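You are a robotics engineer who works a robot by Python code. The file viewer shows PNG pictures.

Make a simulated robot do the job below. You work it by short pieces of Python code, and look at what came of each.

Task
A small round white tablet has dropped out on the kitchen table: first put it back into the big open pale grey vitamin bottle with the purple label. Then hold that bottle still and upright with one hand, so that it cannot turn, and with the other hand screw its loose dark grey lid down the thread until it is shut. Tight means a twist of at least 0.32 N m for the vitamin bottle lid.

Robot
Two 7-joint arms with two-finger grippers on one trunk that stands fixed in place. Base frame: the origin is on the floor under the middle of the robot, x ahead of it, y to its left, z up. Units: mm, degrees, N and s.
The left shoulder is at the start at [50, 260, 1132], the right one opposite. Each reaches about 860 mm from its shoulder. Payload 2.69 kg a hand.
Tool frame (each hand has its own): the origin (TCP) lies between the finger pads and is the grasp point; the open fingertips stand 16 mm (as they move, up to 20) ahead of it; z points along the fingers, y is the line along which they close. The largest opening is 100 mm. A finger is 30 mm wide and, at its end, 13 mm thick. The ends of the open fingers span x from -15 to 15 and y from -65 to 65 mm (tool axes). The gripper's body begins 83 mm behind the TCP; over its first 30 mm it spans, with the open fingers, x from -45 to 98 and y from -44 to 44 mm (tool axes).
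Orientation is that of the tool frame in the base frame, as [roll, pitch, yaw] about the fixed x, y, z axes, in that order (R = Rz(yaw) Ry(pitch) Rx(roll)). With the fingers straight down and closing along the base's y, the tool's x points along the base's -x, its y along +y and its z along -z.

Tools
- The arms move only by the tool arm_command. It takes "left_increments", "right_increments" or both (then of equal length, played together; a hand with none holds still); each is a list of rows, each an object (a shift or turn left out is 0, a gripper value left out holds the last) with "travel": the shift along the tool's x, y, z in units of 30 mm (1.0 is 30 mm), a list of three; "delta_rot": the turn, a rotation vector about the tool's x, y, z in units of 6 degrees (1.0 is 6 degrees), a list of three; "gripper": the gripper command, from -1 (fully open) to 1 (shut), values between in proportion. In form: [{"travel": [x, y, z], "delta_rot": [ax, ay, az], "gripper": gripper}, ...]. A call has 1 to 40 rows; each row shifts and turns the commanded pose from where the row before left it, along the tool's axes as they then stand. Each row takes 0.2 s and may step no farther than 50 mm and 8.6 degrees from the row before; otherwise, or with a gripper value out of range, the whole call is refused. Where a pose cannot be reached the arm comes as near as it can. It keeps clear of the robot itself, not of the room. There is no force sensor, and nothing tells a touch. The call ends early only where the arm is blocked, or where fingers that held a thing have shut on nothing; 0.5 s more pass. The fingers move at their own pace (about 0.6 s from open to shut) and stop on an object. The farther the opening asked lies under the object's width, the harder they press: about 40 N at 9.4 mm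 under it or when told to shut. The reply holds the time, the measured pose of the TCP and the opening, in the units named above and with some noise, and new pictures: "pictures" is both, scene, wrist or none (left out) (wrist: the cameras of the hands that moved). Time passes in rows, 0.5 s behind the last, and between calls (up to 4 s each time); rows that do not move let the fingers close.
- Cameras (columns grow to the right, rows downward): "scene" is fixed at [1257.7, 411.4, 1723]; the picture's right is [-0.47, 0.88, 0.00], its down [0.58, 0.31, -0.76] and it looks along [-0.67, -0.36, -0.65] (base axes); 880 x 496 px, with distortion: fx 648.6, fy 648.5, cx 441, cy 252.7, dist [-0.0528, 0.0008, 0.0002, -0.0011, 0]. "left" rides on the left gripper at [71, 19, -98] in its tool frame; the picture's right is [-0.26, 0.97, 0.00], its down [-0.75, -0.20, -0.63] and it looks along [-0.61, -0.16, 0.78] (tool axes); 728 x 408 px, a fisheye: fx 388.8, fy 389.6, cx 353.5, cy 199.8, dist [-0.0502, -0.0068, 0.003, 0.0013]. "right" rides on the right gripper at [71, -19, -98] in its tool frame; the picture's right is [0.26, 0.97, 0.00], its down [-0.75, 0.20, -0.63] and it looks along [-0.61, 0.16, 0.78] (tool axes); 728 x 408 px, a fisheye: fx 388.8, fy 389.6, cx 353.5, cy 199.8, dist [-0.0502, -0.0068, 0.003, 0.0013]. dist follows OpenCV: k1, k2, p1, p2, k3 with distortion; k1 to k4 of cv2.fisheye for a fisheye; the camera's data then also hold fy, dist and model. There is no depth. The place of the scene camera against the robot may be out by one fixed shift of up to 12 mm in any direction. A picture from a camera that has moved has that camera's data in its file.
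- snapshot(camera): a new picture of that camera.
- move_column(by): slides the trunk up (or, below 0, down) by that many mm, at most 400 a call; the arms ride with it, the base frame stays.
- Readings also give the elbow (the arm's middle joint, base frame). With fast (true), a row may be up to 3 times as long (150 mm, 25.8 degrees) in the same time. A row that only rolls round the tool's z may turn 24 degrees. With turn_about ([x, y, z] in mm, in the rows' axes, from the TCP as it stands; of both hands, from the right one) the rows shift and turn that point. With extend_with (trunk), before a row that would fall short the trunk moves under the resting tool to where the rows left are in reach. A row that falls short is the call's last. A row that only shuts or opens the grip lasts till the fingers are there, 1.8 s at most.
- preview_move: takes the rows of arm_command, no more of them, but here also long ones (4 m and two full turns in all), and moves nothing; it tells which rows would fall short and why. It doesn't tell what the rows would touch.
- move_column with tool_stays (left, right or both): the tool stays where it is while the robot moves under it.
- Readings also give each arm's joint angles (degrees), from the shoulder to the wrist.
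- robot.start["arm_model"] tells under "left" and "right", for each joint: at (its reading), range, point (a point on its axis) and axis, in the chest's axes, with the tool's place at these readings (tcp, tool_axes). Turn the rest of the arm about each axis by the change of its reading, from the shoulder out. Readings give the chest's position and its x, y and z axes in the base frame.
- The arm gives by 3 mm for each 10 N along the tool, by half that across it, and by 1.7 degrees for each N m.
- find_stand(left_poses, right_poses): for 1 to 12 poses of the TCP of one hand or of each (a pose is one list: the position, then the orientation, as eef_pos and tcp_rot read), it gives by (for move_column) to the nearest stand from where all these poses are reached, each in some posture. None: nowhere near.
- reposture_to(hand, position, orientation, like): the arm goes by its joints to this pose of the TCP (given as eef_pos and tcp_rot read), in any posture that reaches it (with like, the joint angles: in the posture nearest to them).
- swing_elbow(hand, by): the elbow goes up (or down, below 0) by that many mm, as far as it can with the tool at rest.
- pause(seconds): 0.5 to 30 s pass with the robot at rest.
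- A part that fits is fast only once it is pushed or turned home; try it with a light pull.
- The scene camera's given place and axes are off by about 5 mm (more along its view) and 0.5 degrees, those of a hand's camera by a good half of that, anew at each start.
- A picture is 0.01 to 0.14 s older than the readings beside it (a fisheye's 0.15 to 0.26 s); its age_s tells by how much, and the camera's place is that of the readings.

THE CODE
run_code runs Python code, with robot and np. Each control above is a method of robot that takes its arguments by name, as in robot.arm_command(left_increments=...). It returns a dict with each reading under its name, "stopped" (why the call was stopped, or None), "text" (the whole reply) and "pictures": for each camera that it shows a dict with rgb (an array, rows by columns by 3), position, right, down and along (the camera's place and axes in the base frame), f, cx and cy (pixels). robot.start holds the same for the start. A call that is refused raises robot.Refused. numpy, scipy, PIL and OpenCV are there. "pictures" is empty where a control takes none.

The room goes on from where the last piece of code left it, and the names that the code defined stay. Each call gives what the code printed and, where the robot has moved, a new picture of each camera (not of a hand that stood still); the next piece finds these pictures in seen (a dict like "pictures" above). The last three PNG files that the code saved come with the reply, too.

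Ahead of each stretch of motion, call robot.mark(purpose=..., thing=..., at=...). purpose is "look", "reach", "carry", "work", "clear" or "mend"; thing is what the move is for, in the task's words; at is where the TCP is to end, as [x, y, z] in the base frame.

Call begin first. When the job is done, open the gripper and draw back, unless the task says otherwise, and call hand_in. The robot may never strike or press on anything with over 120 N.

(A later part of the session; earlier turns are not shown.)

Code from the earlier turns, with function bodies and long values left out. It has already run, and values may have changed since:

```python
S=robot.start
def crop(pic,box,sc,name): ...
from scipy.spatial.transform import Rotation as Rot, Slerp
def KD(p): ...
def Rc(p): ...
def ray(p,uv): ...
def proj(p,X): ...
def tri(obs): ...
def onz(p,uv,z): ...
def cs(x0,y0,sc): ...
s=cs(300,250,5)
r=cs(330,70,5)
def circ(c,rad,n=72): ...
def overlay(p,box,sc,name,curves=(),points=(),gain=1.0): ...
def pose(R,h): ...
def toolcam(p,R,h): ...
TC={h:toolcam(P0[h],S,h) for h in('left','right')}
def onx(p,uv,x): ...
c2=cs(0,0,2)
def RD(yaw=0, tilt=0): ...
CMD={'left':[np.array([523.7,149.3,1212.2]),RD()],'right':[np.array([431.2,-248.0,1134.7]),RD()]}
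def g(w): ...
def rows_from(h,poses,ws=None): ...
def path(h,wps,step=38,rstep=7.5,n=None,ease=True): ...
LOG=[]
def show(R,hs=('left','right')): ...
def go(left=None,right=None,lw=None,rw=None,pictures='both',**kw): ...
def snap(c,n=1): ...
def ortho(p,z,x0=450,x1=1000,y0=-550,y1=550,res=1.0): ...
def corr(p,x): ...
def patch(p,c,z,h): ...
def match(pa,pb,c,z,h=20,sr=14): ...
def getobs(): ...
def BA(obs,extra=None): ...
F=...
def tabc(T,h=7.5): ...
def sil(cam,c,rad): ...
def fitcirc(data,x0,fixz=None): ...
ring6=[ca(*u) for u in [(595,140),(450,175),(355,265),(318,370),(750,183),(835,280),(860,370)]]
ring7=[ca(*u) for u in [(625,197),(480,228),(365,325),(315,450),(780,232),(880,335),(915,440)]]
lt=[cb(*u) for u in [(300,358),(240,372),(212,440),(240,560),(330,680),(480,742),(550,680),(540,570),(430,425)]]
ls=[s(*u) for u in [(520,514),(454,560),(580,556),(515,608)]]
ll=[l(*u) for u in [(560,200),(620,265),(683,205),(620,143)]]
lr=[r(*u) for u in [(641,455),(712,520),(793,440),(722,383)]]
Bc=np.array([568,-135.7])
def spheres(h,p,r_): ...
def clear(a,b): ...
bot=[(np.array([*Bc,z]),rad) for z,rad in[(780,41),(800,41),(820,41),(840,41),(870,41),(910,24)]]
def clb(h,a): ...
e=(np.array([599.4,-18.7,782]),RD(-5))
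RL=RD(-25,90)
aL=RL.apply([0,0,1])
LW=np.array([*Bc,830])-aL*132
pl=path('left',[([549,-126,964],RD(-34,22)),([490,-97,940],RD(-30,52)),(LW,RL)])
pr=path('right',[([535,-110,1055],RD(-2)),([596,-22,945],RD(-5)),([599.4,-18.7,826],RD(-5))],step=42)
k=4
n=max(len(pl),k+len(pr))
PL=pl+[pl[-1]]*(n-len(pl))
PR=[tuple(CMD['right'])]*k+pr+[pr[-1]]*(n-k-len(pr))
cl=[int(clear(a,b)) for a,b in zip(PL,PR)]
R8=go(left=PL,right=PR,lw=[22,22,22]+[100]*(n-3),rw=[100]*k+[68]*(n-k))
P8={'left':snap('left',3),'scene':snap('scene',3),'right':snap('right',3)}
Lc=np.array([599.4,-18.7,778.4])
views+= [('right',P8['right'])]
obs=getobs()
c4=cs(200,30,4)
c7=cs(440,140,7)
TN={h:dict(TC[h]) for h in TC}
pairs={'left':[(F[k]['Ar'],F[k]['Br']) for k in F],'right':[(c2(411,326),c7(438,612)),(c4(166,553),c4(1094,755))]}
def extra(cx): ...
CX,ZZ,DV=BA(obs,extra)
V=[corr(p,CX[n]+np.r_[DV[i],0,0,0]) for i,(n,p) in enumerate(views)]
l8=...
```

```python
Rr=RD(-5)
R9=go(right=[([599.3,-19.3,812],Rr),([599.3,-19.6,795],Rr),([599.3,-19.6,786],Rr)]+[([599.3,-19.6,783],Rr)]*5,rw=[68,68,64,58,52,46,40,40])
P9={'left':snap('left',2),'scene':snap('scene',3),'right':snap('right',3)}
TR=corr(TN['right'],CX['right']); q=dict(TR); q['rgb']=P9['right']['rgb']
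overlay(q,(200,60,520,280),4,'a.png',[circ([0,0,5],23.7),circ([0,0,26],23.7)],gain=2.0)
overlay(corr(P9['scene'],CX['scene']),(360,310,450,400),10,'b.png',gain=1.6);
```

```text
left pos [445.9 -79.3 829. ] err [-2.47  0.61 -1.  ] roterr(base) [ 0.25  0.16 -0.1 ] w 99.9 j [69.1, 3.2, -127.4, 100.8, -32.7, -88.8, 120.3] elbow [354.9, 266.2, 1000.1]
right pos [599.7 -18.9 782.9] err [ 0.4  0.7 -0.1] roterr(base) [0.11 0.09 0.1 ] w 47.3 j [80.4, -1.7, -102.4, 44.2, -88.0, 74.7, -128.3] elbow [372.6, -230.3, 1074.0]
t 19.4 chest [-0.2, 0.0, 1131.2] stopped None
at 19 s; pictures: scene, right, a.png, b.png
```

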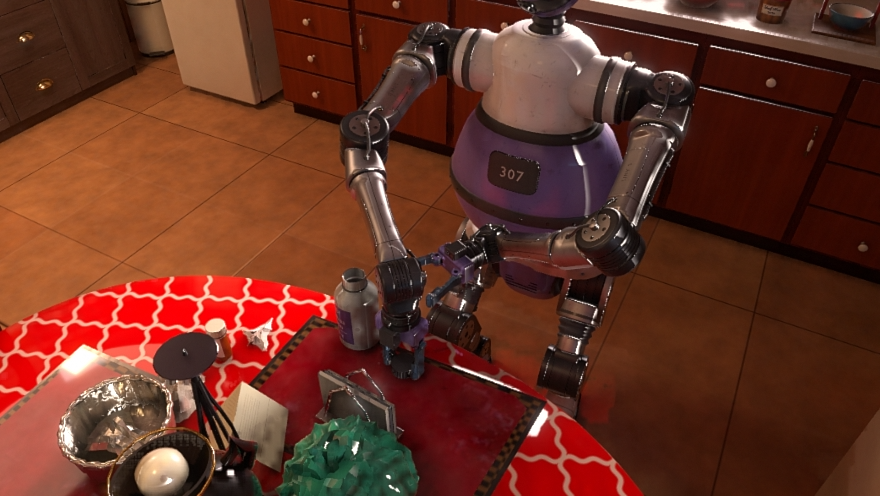

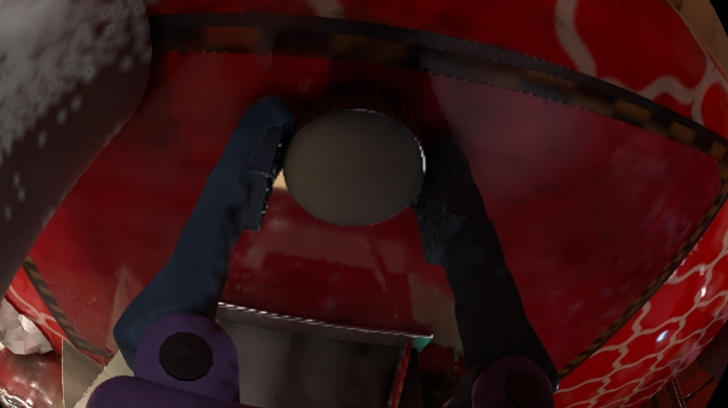

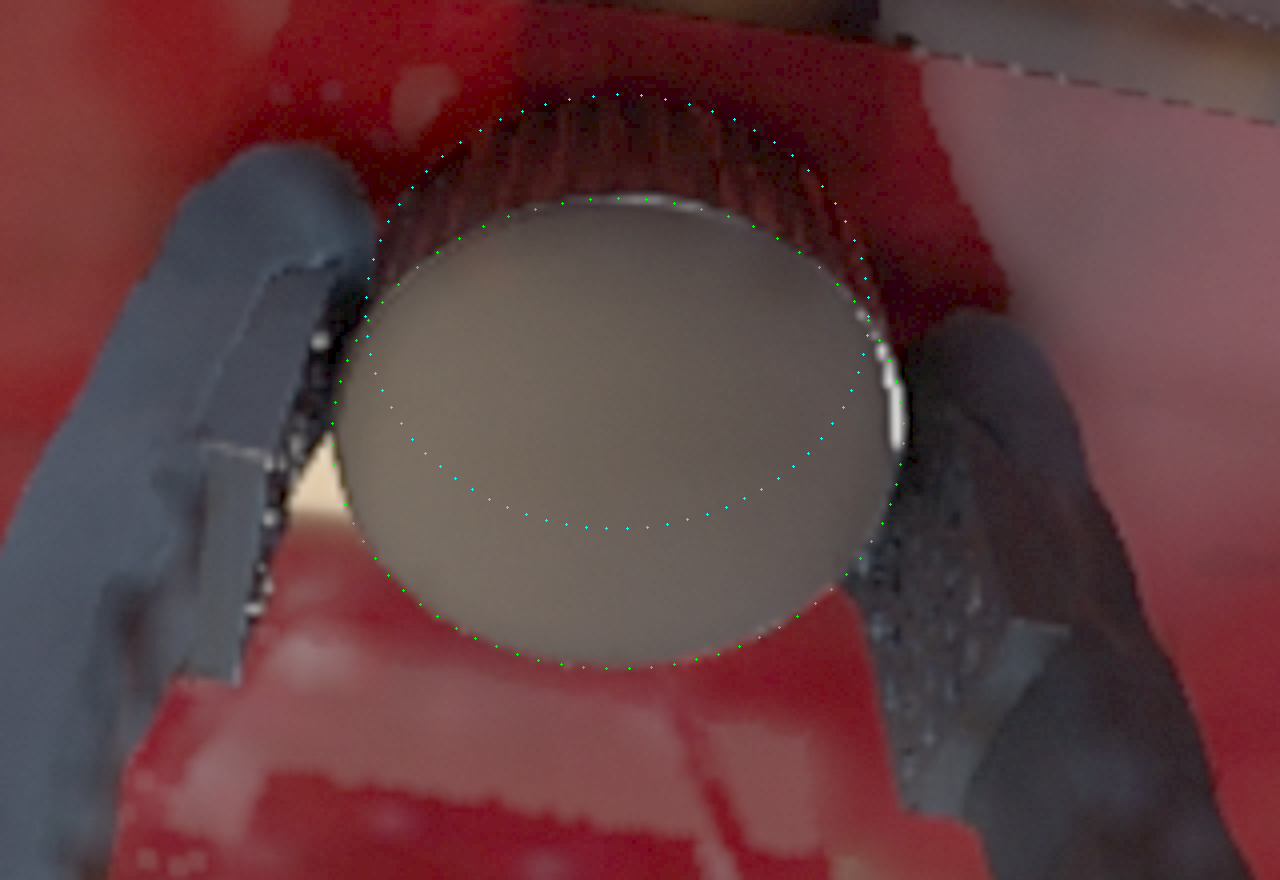

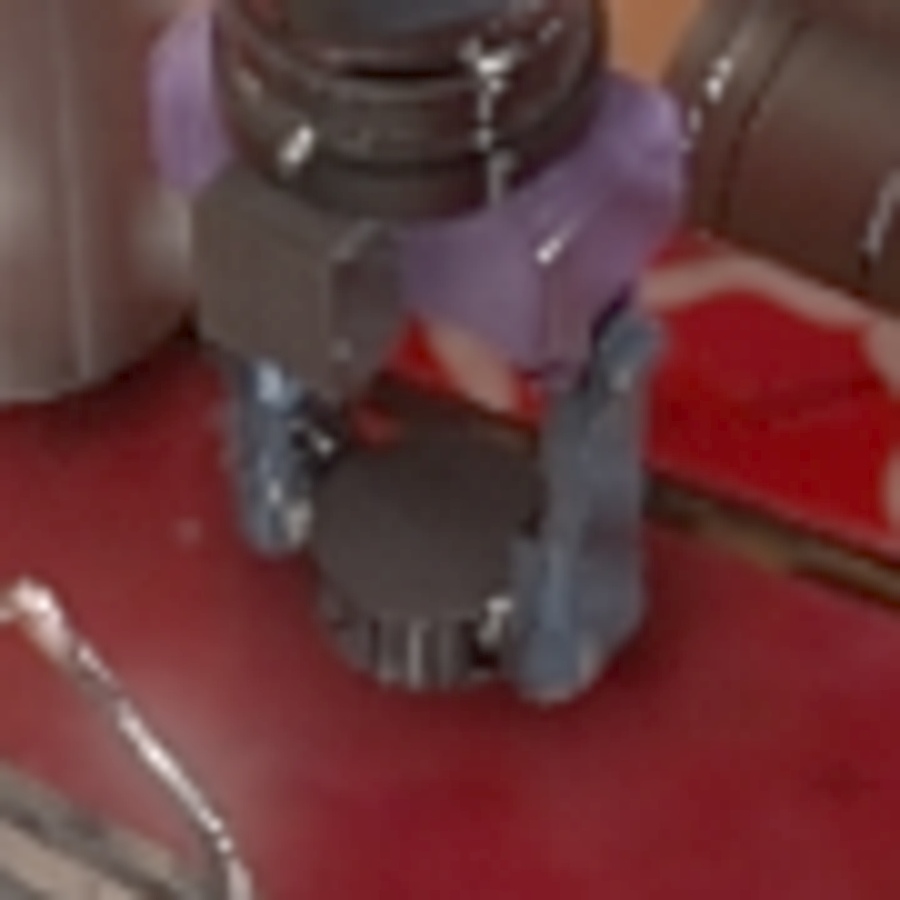

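```python
Bc=np.array([568.5,-137.3]); RL=RD(-25,77); aH=np.array([np.cos(np.radians(-25)),np.sin(np.radians(-25)),0])
LG=np.array([*Bc,846])-3*aH
YAW0=18
pr=path('right',[([599,-20,880],RD(-5)),([592,-50,965],RD(3)),([576,-110,978],RD(13)),([*Bc,966],RD(YAW0))],step=36)
pl=path('left',[(LG-aH*85,RD(-25,80)),(LG,RL)],step=28)
k=4; n=max(len(pr),k+len(pl))
PR=pr+[pr[-1]]*(n-len(pr)); PL=[tuple(CMD['left'])]*k+pl+[pl[-1]]*(n-k-len(pl))
print(n,[(int(clear(a,b)),int(clb('right',b))) for a,b in zip(PL,PR)])
print('left cam corner',[(p+r_.apply([98,19,-83])).round().tolist() for p,r_ in pl])
print([p.round().tolist() for p,_ in pr])
print(robot.preview_move(left_increments=rows_from('left',PL+[PL[-1]]*17),right_increments=rows_from('right',PR+[([*Bc,932],RD(YAW0))]+[([*Bc,932],RD(YAW0-a)) for a in np.linspace(20,330,16)]))['text'])
```

```text
11 [(33, 6), (54, 6), (87, 6), (97, 6), (109, 16), (116, 19), (101, 19), (90, 26), (64, 30), (44, 29), (38, 29)]
left cam corner [[386.0, -30.0, 739.0], [395.0, -35.0, 752.0], [412.0, -43.0, 764.0], [434.0, -54.0, 766.0], [457.0, -65.0, 768.0], [473.0, -72.0, 769.0], [481.0, -75.0, 769.0]]
[[599.0, -20.0, 795.0], [599.0, -20.0, 819.0], [599.0, -20.0, 854.0], [599.0, -21.0, 890.0], [597.0, -28.0, 925.0], [594.0, -42.0, 957.0], [586.0, -72.0, 973.0], [577.0, -106.0, 978.0], [571.0, -128.0, 972.0], [568.0, -137.0, 966.0]]
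every row is in reach
at 19 s; pictures: scene
```

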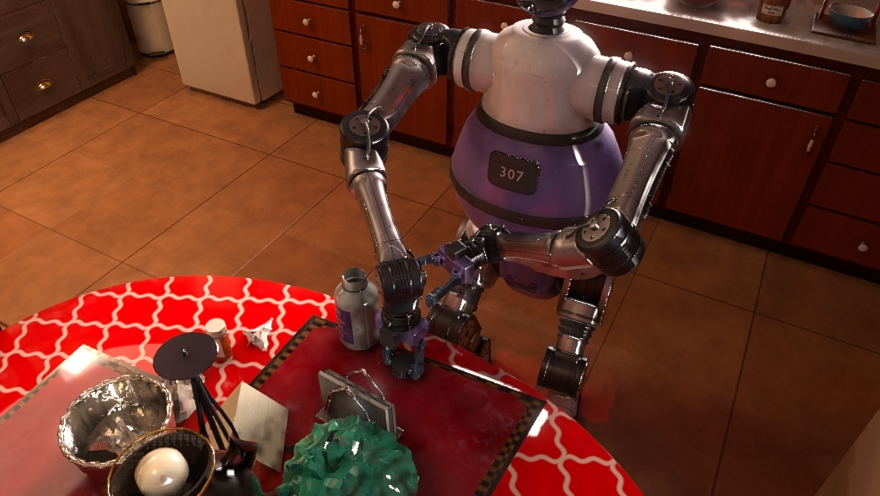

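```python
robot.mark(purpose='carry',thing='dark grey lid (left hand reaches for the vitamin bottle)',at=[568.5,-137.3,934])
R10=go(left=PL,right=PR,lw=100,rw=40)
P10={'left':snap('left',3),'scene':snap('scene',3),'right':snap('right',3)}
def lidc(R):
    p,r_=pose(R,'right'); return [p+r_.apply(circ([0,0,5],23.7)),p+r_.apply(circ([0,0,26],23.7))]
def botc(B_): return [circ([*B_,921],20.7),circ([*B_,900.5],23.6),circ([*B_,877],41),circ([*B_,846],41)]
overlay(corr(P10['left'],CX['left']),(130,60,610,400),3,'a.png',lidc(R10)+botc(Bc),gain=1.6)
overlay(corr(P10['right'],CX['right']),(200,20,520,250),4,'b.png',lidc(R10)+botc(Bc),gain=1.6)
overlay(corr(P10['scene'],CX['scene']),(290,220,470,370),6,'c.png',lidc(R10)+botc(Bc),gain=1.5);
print(R10['text'].split('\n')[11:14])
```

```text
left pos [ 565.4 -136.9  844.7] err [-0.38 -0.87 -1.3 ] roterr(base) [-0.23  0.1  -0.17] w 99.9 j [75.9, -2.2, -116.9, 81.9, -10.9, -62.3, 114.6] elbow [367.3, 229.8, 1042.8]
right pos [ 568.1 -136.2  966.6] err [-0.4  1.1  0.6] roterr(base) [-0.06 -0.13 -0.2 ] w 47.3 j [97.5, 24.3, -95.1, 76.9, -83.1, 89.7, -145.6] elbow [355.8, -374.9, 1171.1]
t 22.1 chest [-0.3, 0.0, 1131.4] stopped None
["left joints allow a turn about the tool's z of: [320.0, -110.0]", "right joints allow a turn about the tool's z of: [320.0, -20.0]", 'trunk travel left (down, up): [-190.0, 133.0]']
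at 22 s; pictures: scene, right, left, a.png, b.png, c.png
```

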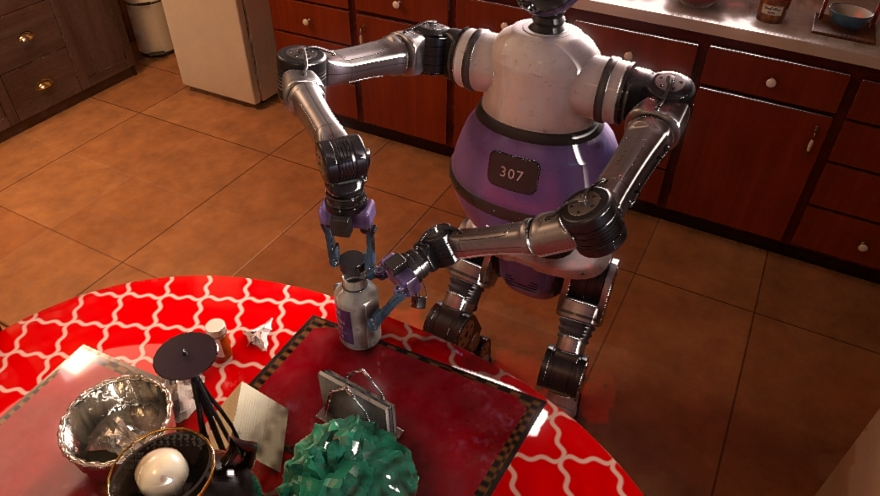

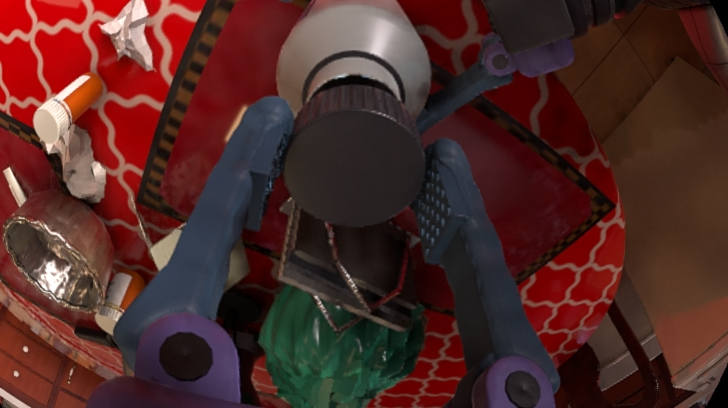

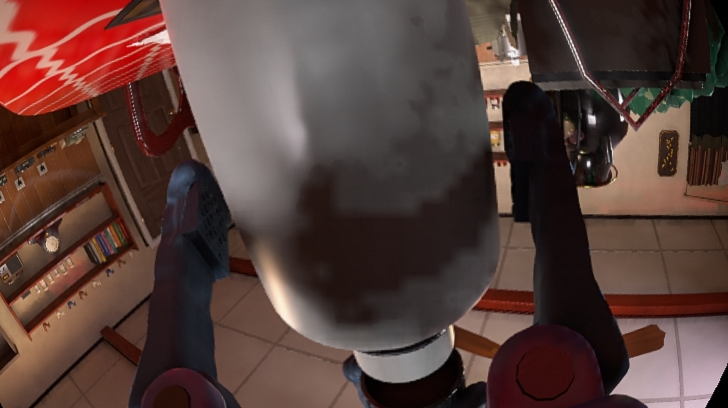

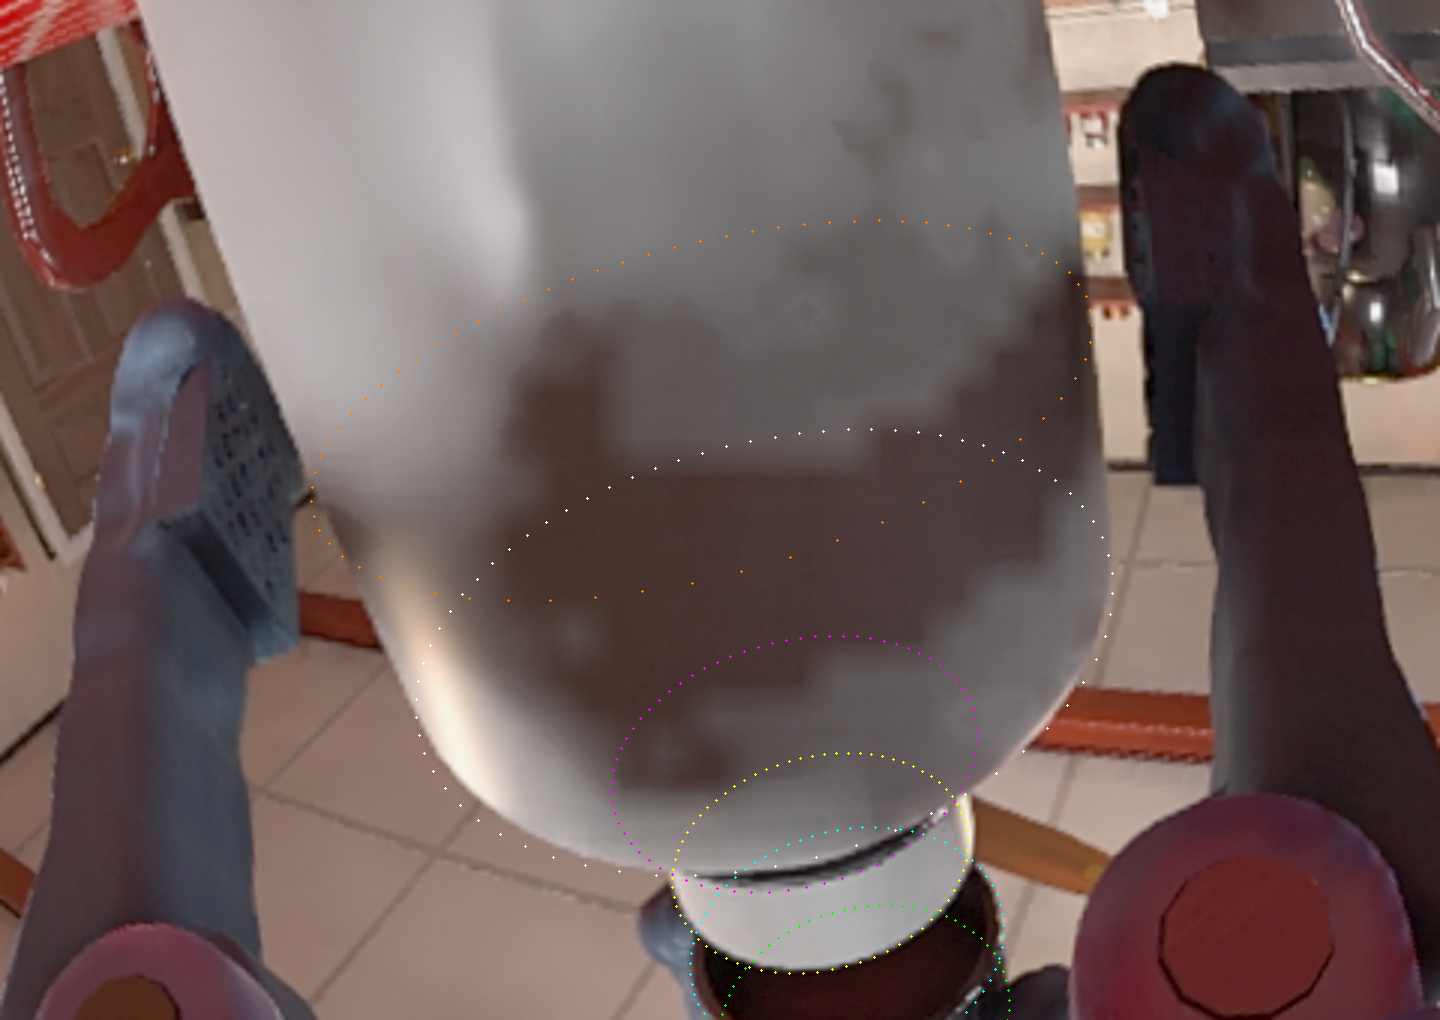

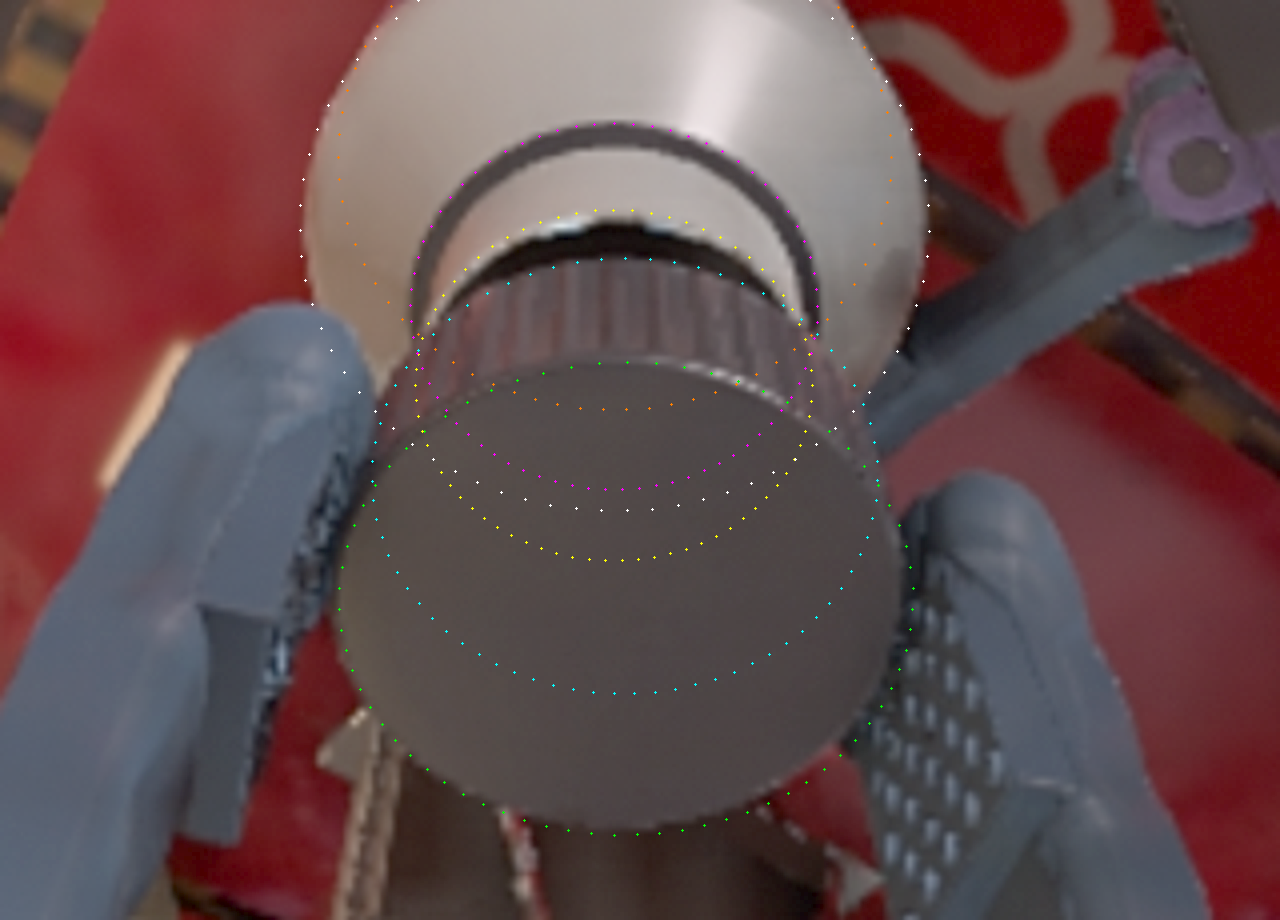

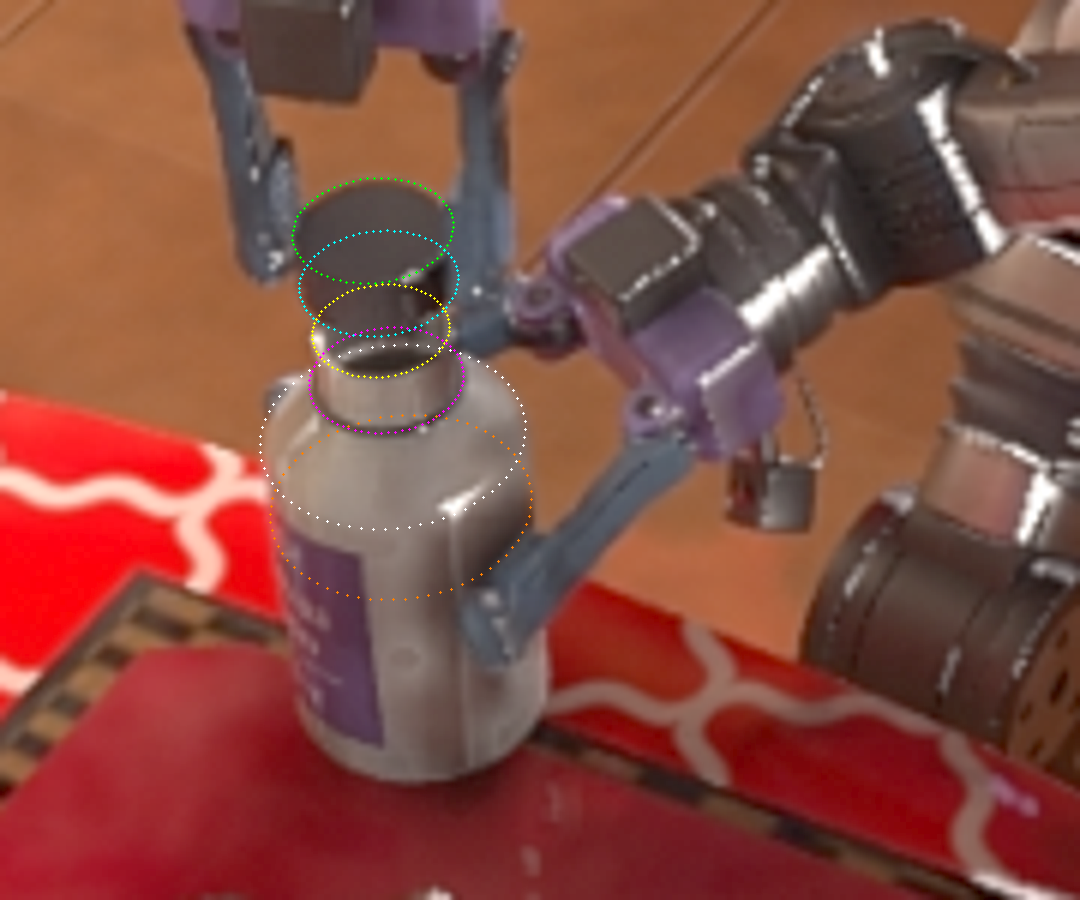

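```python
lat=np.array([-aH[1],aH[0],0]); LG2=LG+2.5*aH+0.7*lat
robot.mark(purpose='reach',thing='vitamin bottle',at=LG2.round(1).tolist())
R11=go(left=[(LG2,RL)]*5,lw=[92,85,79,72,72])
P11={'left':snap('left',3),'scene':snap('scene',3),'right':snap('right',3)}
overlay(corr(P11['left'],CX['left']),(130,60,610,408),3,'a.png',lidc(R11)+botc(Bc),gain=1.6)
overlay(corr(P11['right'],CX['right']),(260,20,450,150),7,'b.png',lidc(R11)+botc(Bc),gain=1.6)
overlay(corr(P11['scene'],CX['scene']),(290,220,470,370),6,'c.png',lidc(R11)+botc(Bc),gain=1.5);
```

```text
left pos [ 569.  -137.8  844.2] err [ 0.66 -1.35 -1.8 ] roterr(base) [-0.18  0.19  0.03] w 84.4 j [75.8, -2.2, -116.8, 81.4, -10.9, -61.8, 114.6] elbow [367.3, 229.8, 1042.8]
right pos [ 568.2 -136.   966.6] err [-0.3  1.3  0.6] roterr(base) [-0.06 -0.13 -0.2 ] w 47.3 j [97.5, 24.2, -95.1, 76.9, -83.1, 89.7, -145.6] elbow [355.8, -374.9, 1171.1]
t 23.8 chest [-0.3, 0.0, 1131.4] stopped None
at 24 s; pictures: scene, left, a.png, b.png, c.png
```

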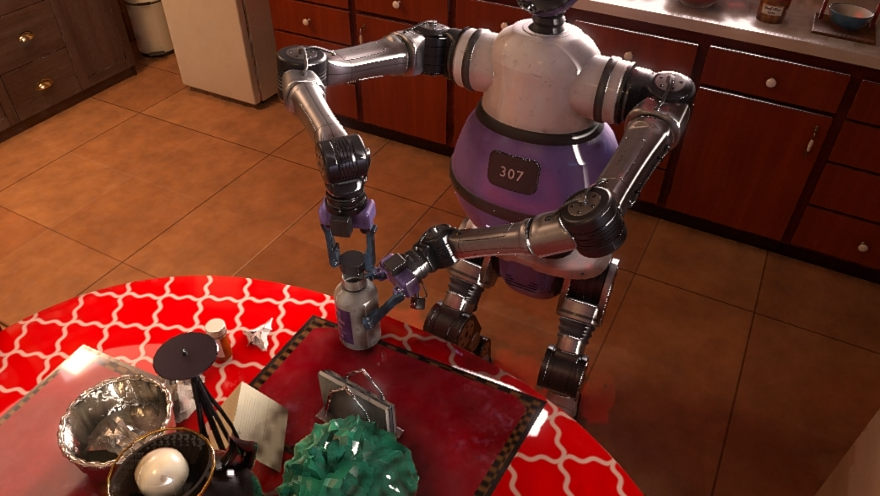

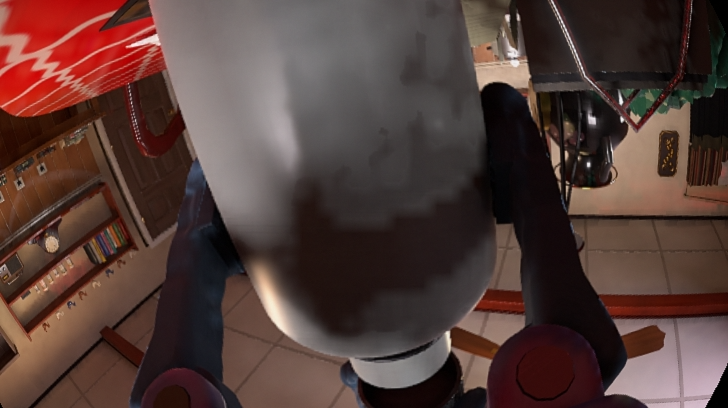

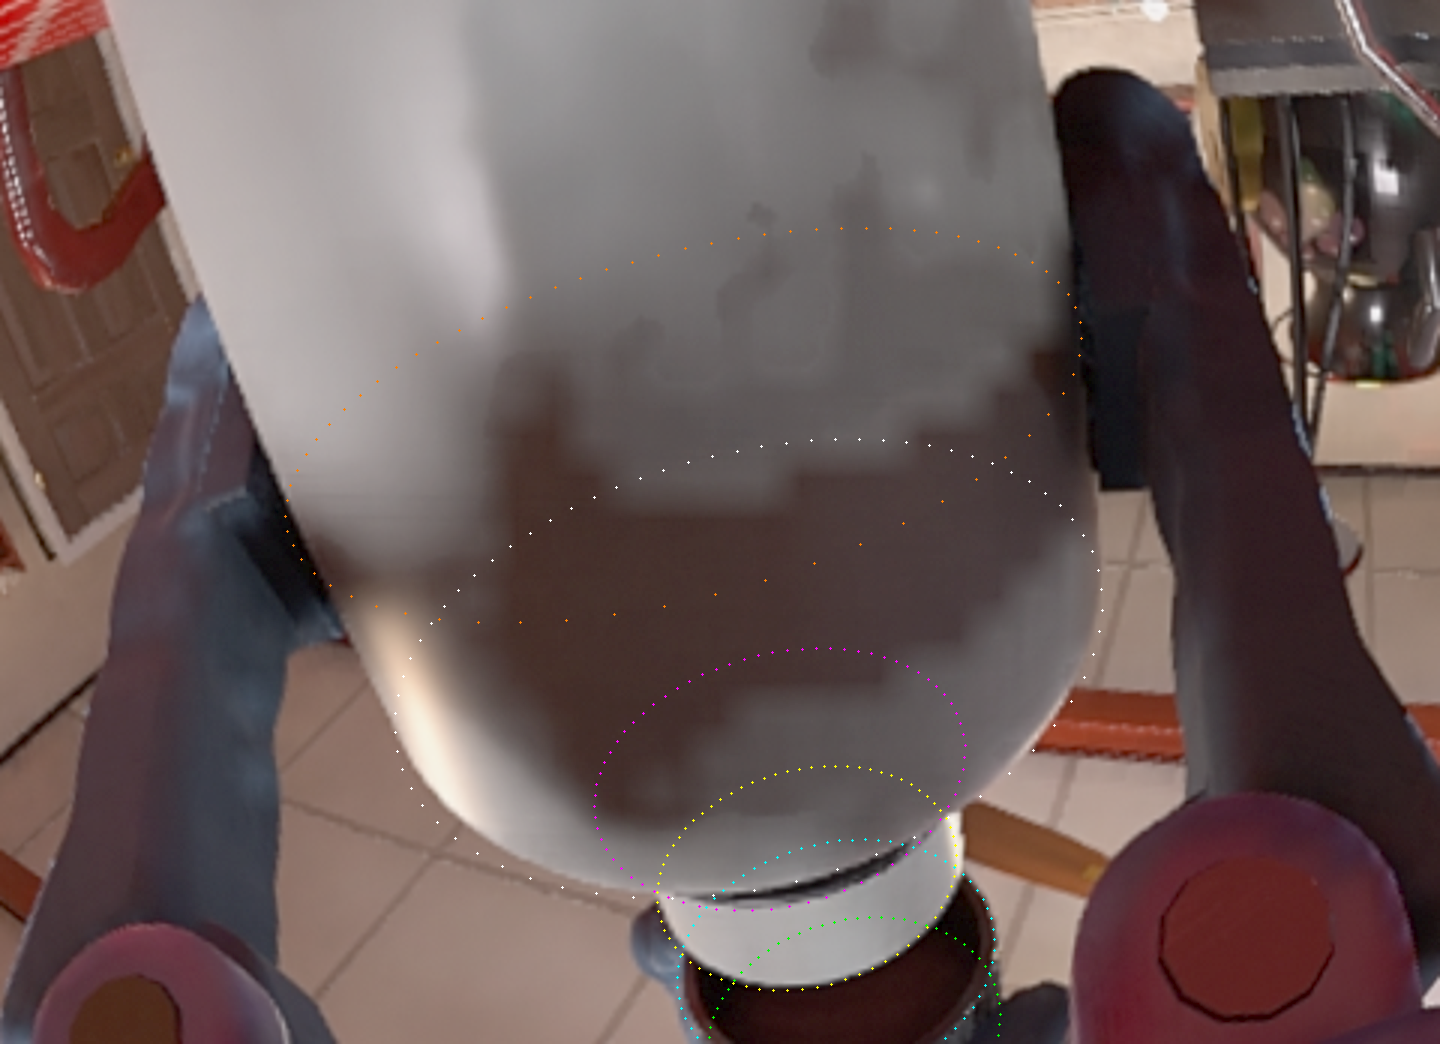

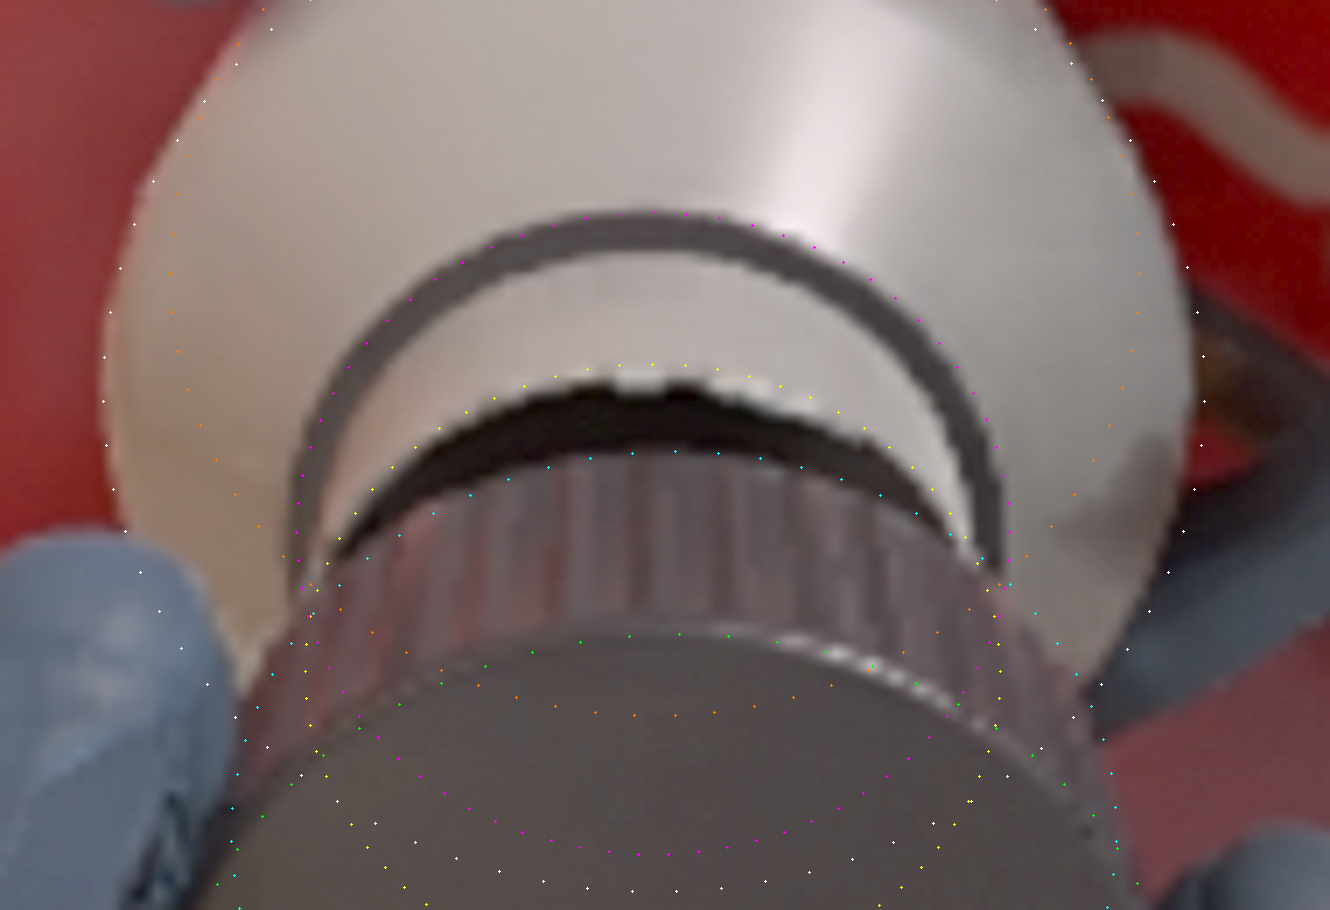

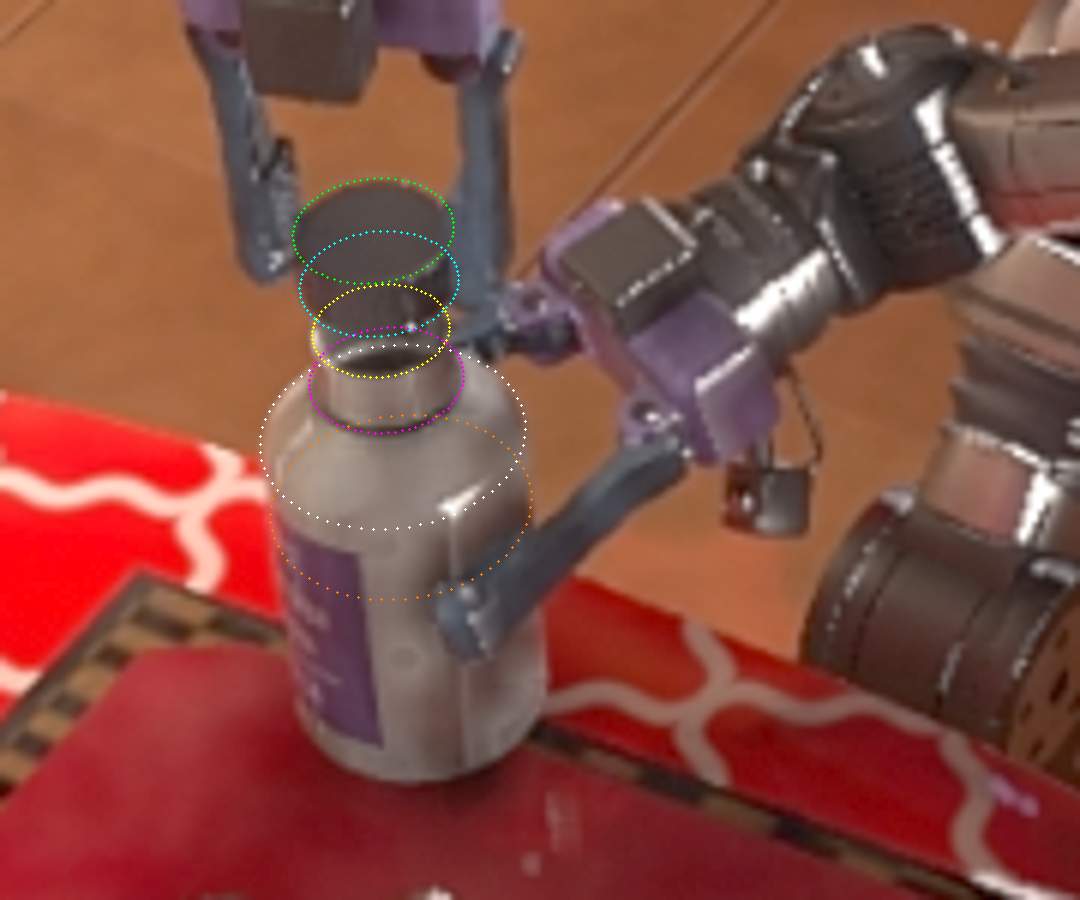

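```python
AX=np.array([568.9,-138.6]); YAW0=33
robot.mark(purpose='carry',thing='dark grey lid',at=[568.9,-138.6,932])
R12=go(right=[([568.7,-138.2,960],RD(24)),([*AX,953],RD(31)),([*AX,947],RD(33)),([*AX,941],RD(33)),([*AX,936],RD(33)),([*AX,932],RD(33))],rw=40)
def look(R,n=3):
    P={'left':snap('left',n),'scene':snap('scene',n),'right':snap('right',n)}
    overlay(corr(P['left'],CX['left']),(310,300,490,408),7,'a.png',gain=1.7)
    overlay(corr(P['right'],CX['right']),(220,30,490,260),4,'b.png',lidc(R),gain=1.6)
    overlay(corr(P['scene'],CX['scene']),(290,220,470,370),5,'c.png',gain=1.5)
    print([t for t in R['text'].split('\n') if 'allow' in t or 'chest axes' in t or 'tcp_rot' in t],P['right']['position'])
    return P
P12=look(R12)
```

```text
left pos [ 568.9 -137.4  844.3] err [ 0.56 -0.95 -1.7 ] roterr(base) [-0.53  0.02  0.06] w 84.4 j [75.7, -2.1, -116.8, 81.2, -11.2, -61.5, 114.9] elbow [367.9, 229.8, 1042.0]
right pos [ 568.8 -138.2  943.2] err [-0.1  0.4 11.2] roterr(base) [ 0.8  -0.32 -0.1 ] w 47.3 j [94.7, 24.9, -94.9, 77.0, -84.9, 87.4, -161.2] elbow [355.8, -379.6, 1153.9]
t 25.5 chest [-0.8, -0.2, 1131.1] stopped None
['left_tcp_rot: [-177.8, 77.2, 157.2]', 'right_tcp_rot: [179.5, 0.7, -147.1]', "right joints allow a turn about the tool's z of: [330.0, -10.0]", 'chest axes: [[1.0, 0.0, 0.0017], [0.0, 1.0, -0.0002], [-0.0017, 0.0002, 1.0]]'] [ 522.4 -194.4 1040.6]
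at 25 s; pictures: scene, right, a.png, b.png, c.png
```

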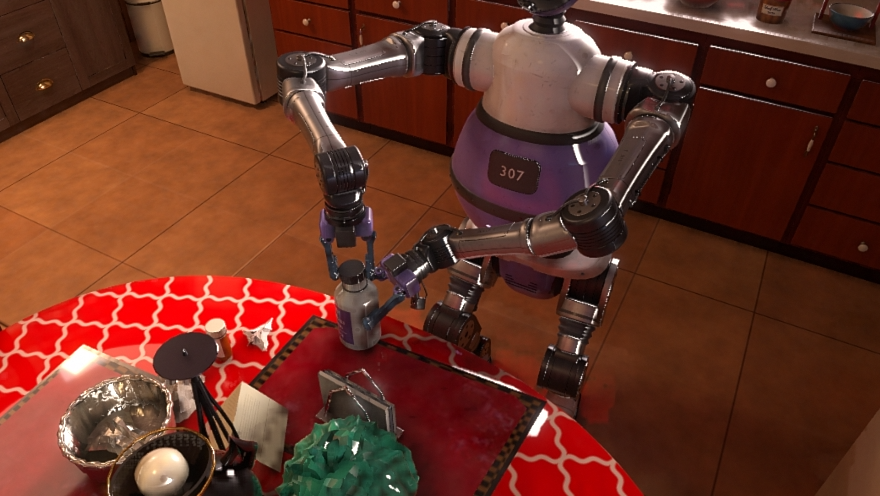

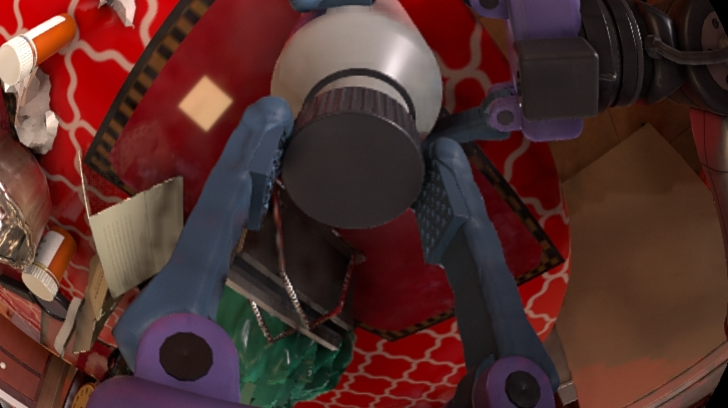

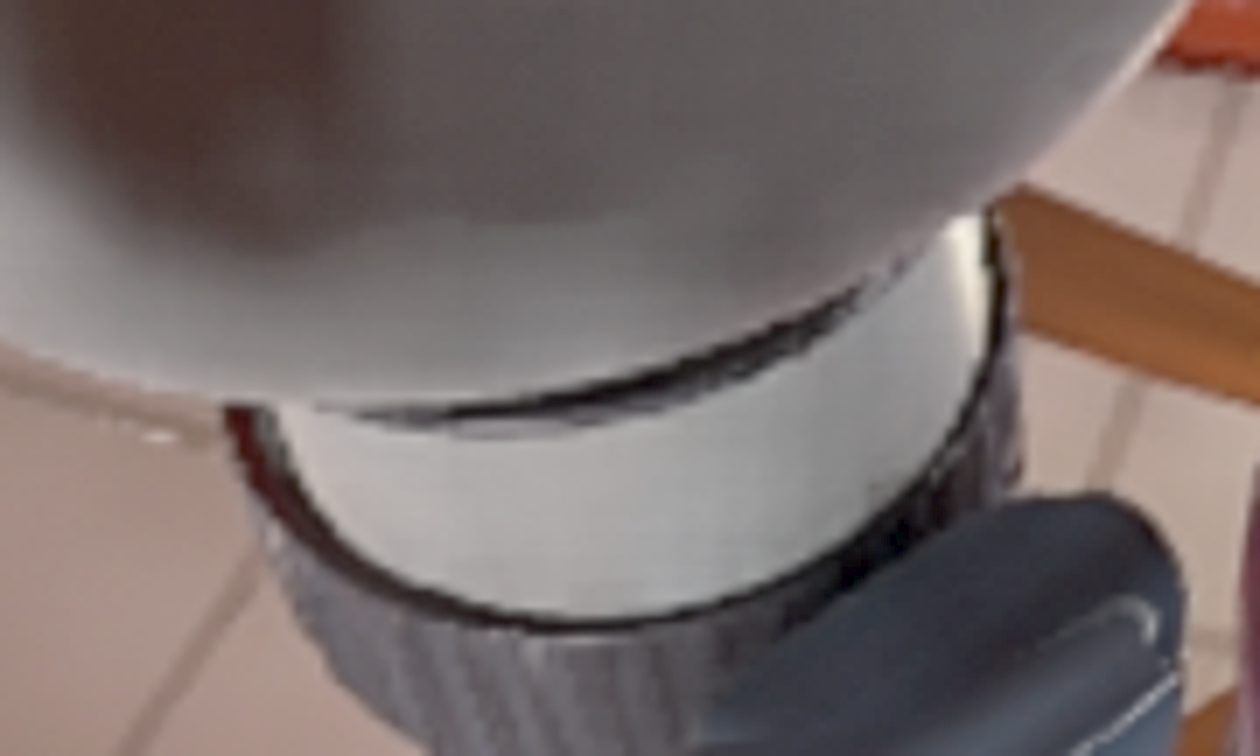

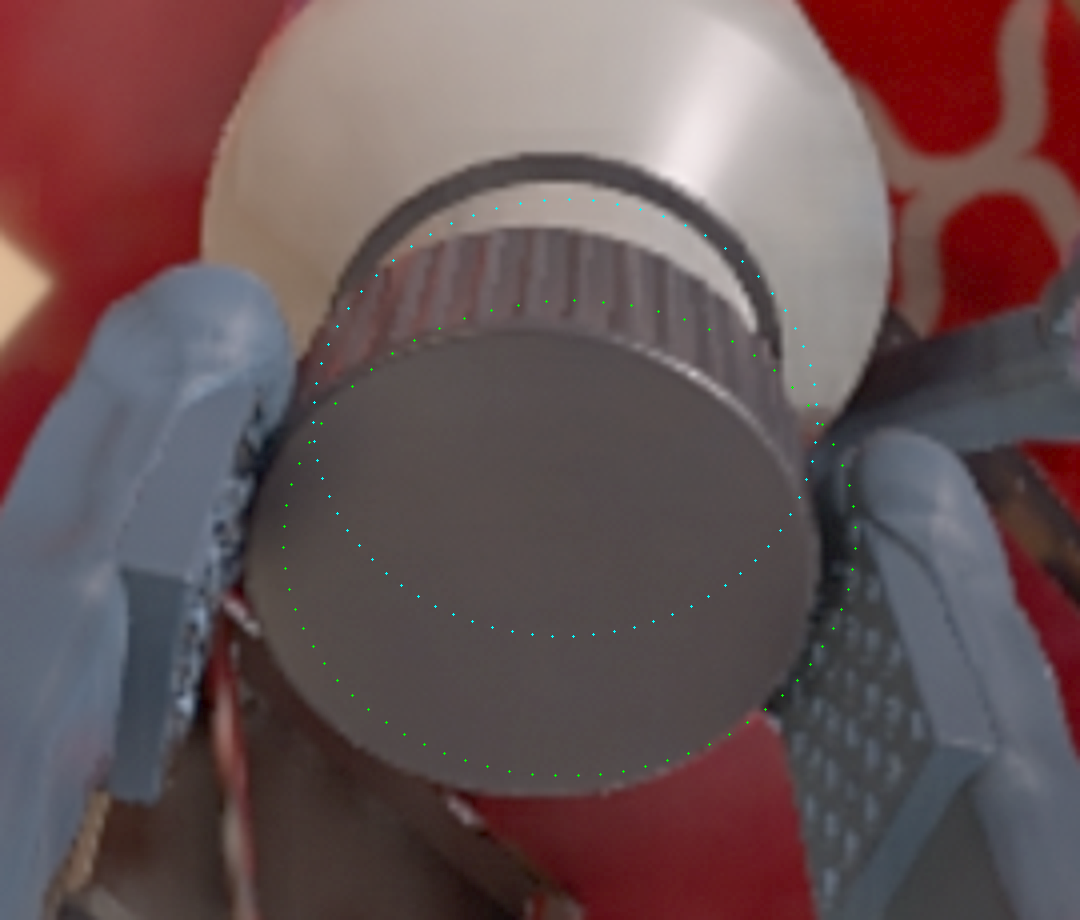

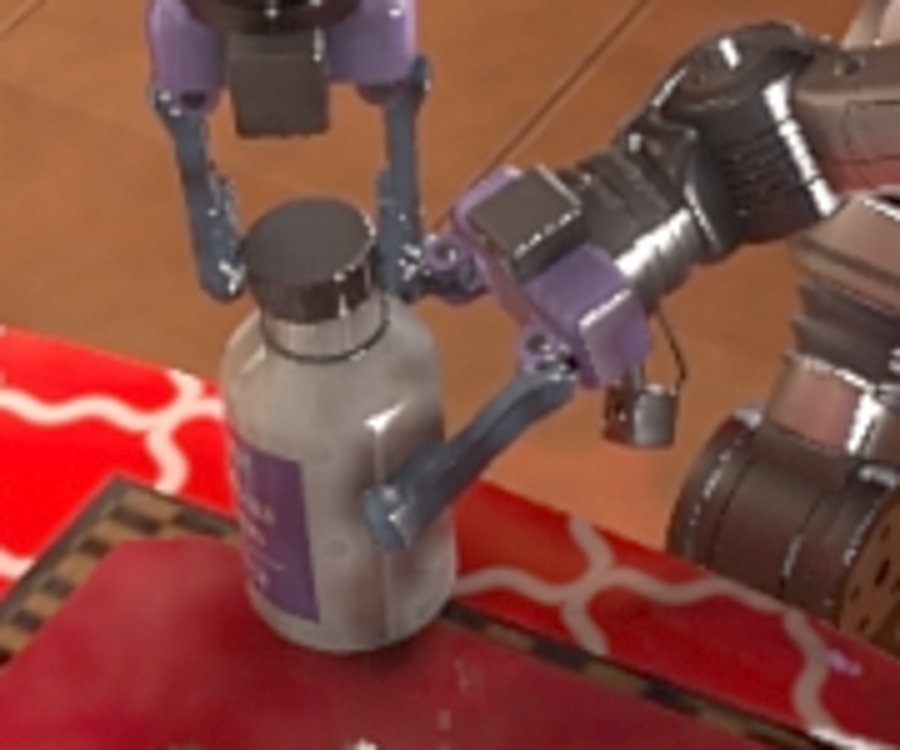

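```python
def tcp_from_cam(p,R,h):
    _,r_=pose(R,h); return p['position']-r_.apply([69.8,18.8*(1 if h=='left' else -1),-98.1])
for R,P in((R8,P8),(R9,P9),(R10,P10),(R11,P11),(R12,P12)): print(pose(R,'right')[0],tcp_from_cam(P['right'],R,'right'),'|',pose(R,'left')[0],tcp_from_cam(P['left'],R,'left'))
def FK(h,j):
    m=S['arm_model'][h]; T=np.eye(4)
    for a0,a,pt,ax in zip(m['at'],j,m['point'],m['axis']):
        M=np.eye(4); Rm=Rot.from_rotvec(np.radians(a-a0)*np.array(ax)/np.linalg.norm(ax)).as_matrix(); M[:3,:3]=Rm; M[:3,3]=np.array(pt)-Rm@np.array(pt); T=T@M
    return T[:3,:3]@np.array(m['tcp'])+T[:3,3]+[0,0,1131.7],Rot.from_matrix(T[:3,:3]@np.array(m['tool_axes']).T)
for R in (R8,R9,R10,R11,R12): print('FK',FK('right',R['right_joint angles'])[0])
q=dict(TR); q['rgb']=P12['right']['rgb']
overlay(q,(260,40,450,240),6,'a.png',[circ([0,0,5],23.7),circ([0,0,26],23.7),circ([0,0,42.5],23.6),circ([0,0,66],41)],gain=1.7)
overlay(corr(P12['left'],CX['left']),(320,310,480,408),9,'b.png',[circ([568.7,-137.7,921],20.7),circ([568.7,-137.7,918.5],23.7),circ([568.7,-137.7,900.5],23.6)],gain=2.0)
overlay(corr(P12['scene'],CX['scene']),(320,245,390,305),16,'c.png',[circ([568.7,-137.7,939.5],23.7),circ([568.7,-137.7,918.5],23.7),circ([568.7,-137.7,900.5],23.6)],gain=1.6);
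```

```text
[599.6 -18.8 824.6] [600.2  -18.46 825.59] | [446.  -79.3 829.1] [446.79 -79.11 830.18]
[599.7 -18.9 782.9] [599.49 -17.95 783.21] | [445.9 -79.3 829. ] [446.76 -79.35 829.91]
[ 568.1 -136.2  966.6] [ 568.13 -136.77  965.79] | [ 565.4 -136.9  844.7] [ 565.01 -137.47  844.63]
[ 568.2 -136.   966.6] [ 568.23 -136.57  965.79] | [ 569.  -137.8  844.2] [ 568.4  -136.88  844.63]
[ 568.8 -138.2  943.2] [ 571.33 -139.34  943.53] | [ 568.9 -137.4  844.3] [ 568.59 -137.45  846.11]
FK [600.36 -18.11 826.54]
FK [600.2  -19.57 783.81]
FK [ 568.5  -137.51  965.6 ]
FK [ 568.28 -136.65  965.57]
FK [ 570.99 -139.11  941.45]
at 25 s; pictures: a.png, b.png, c.png
```

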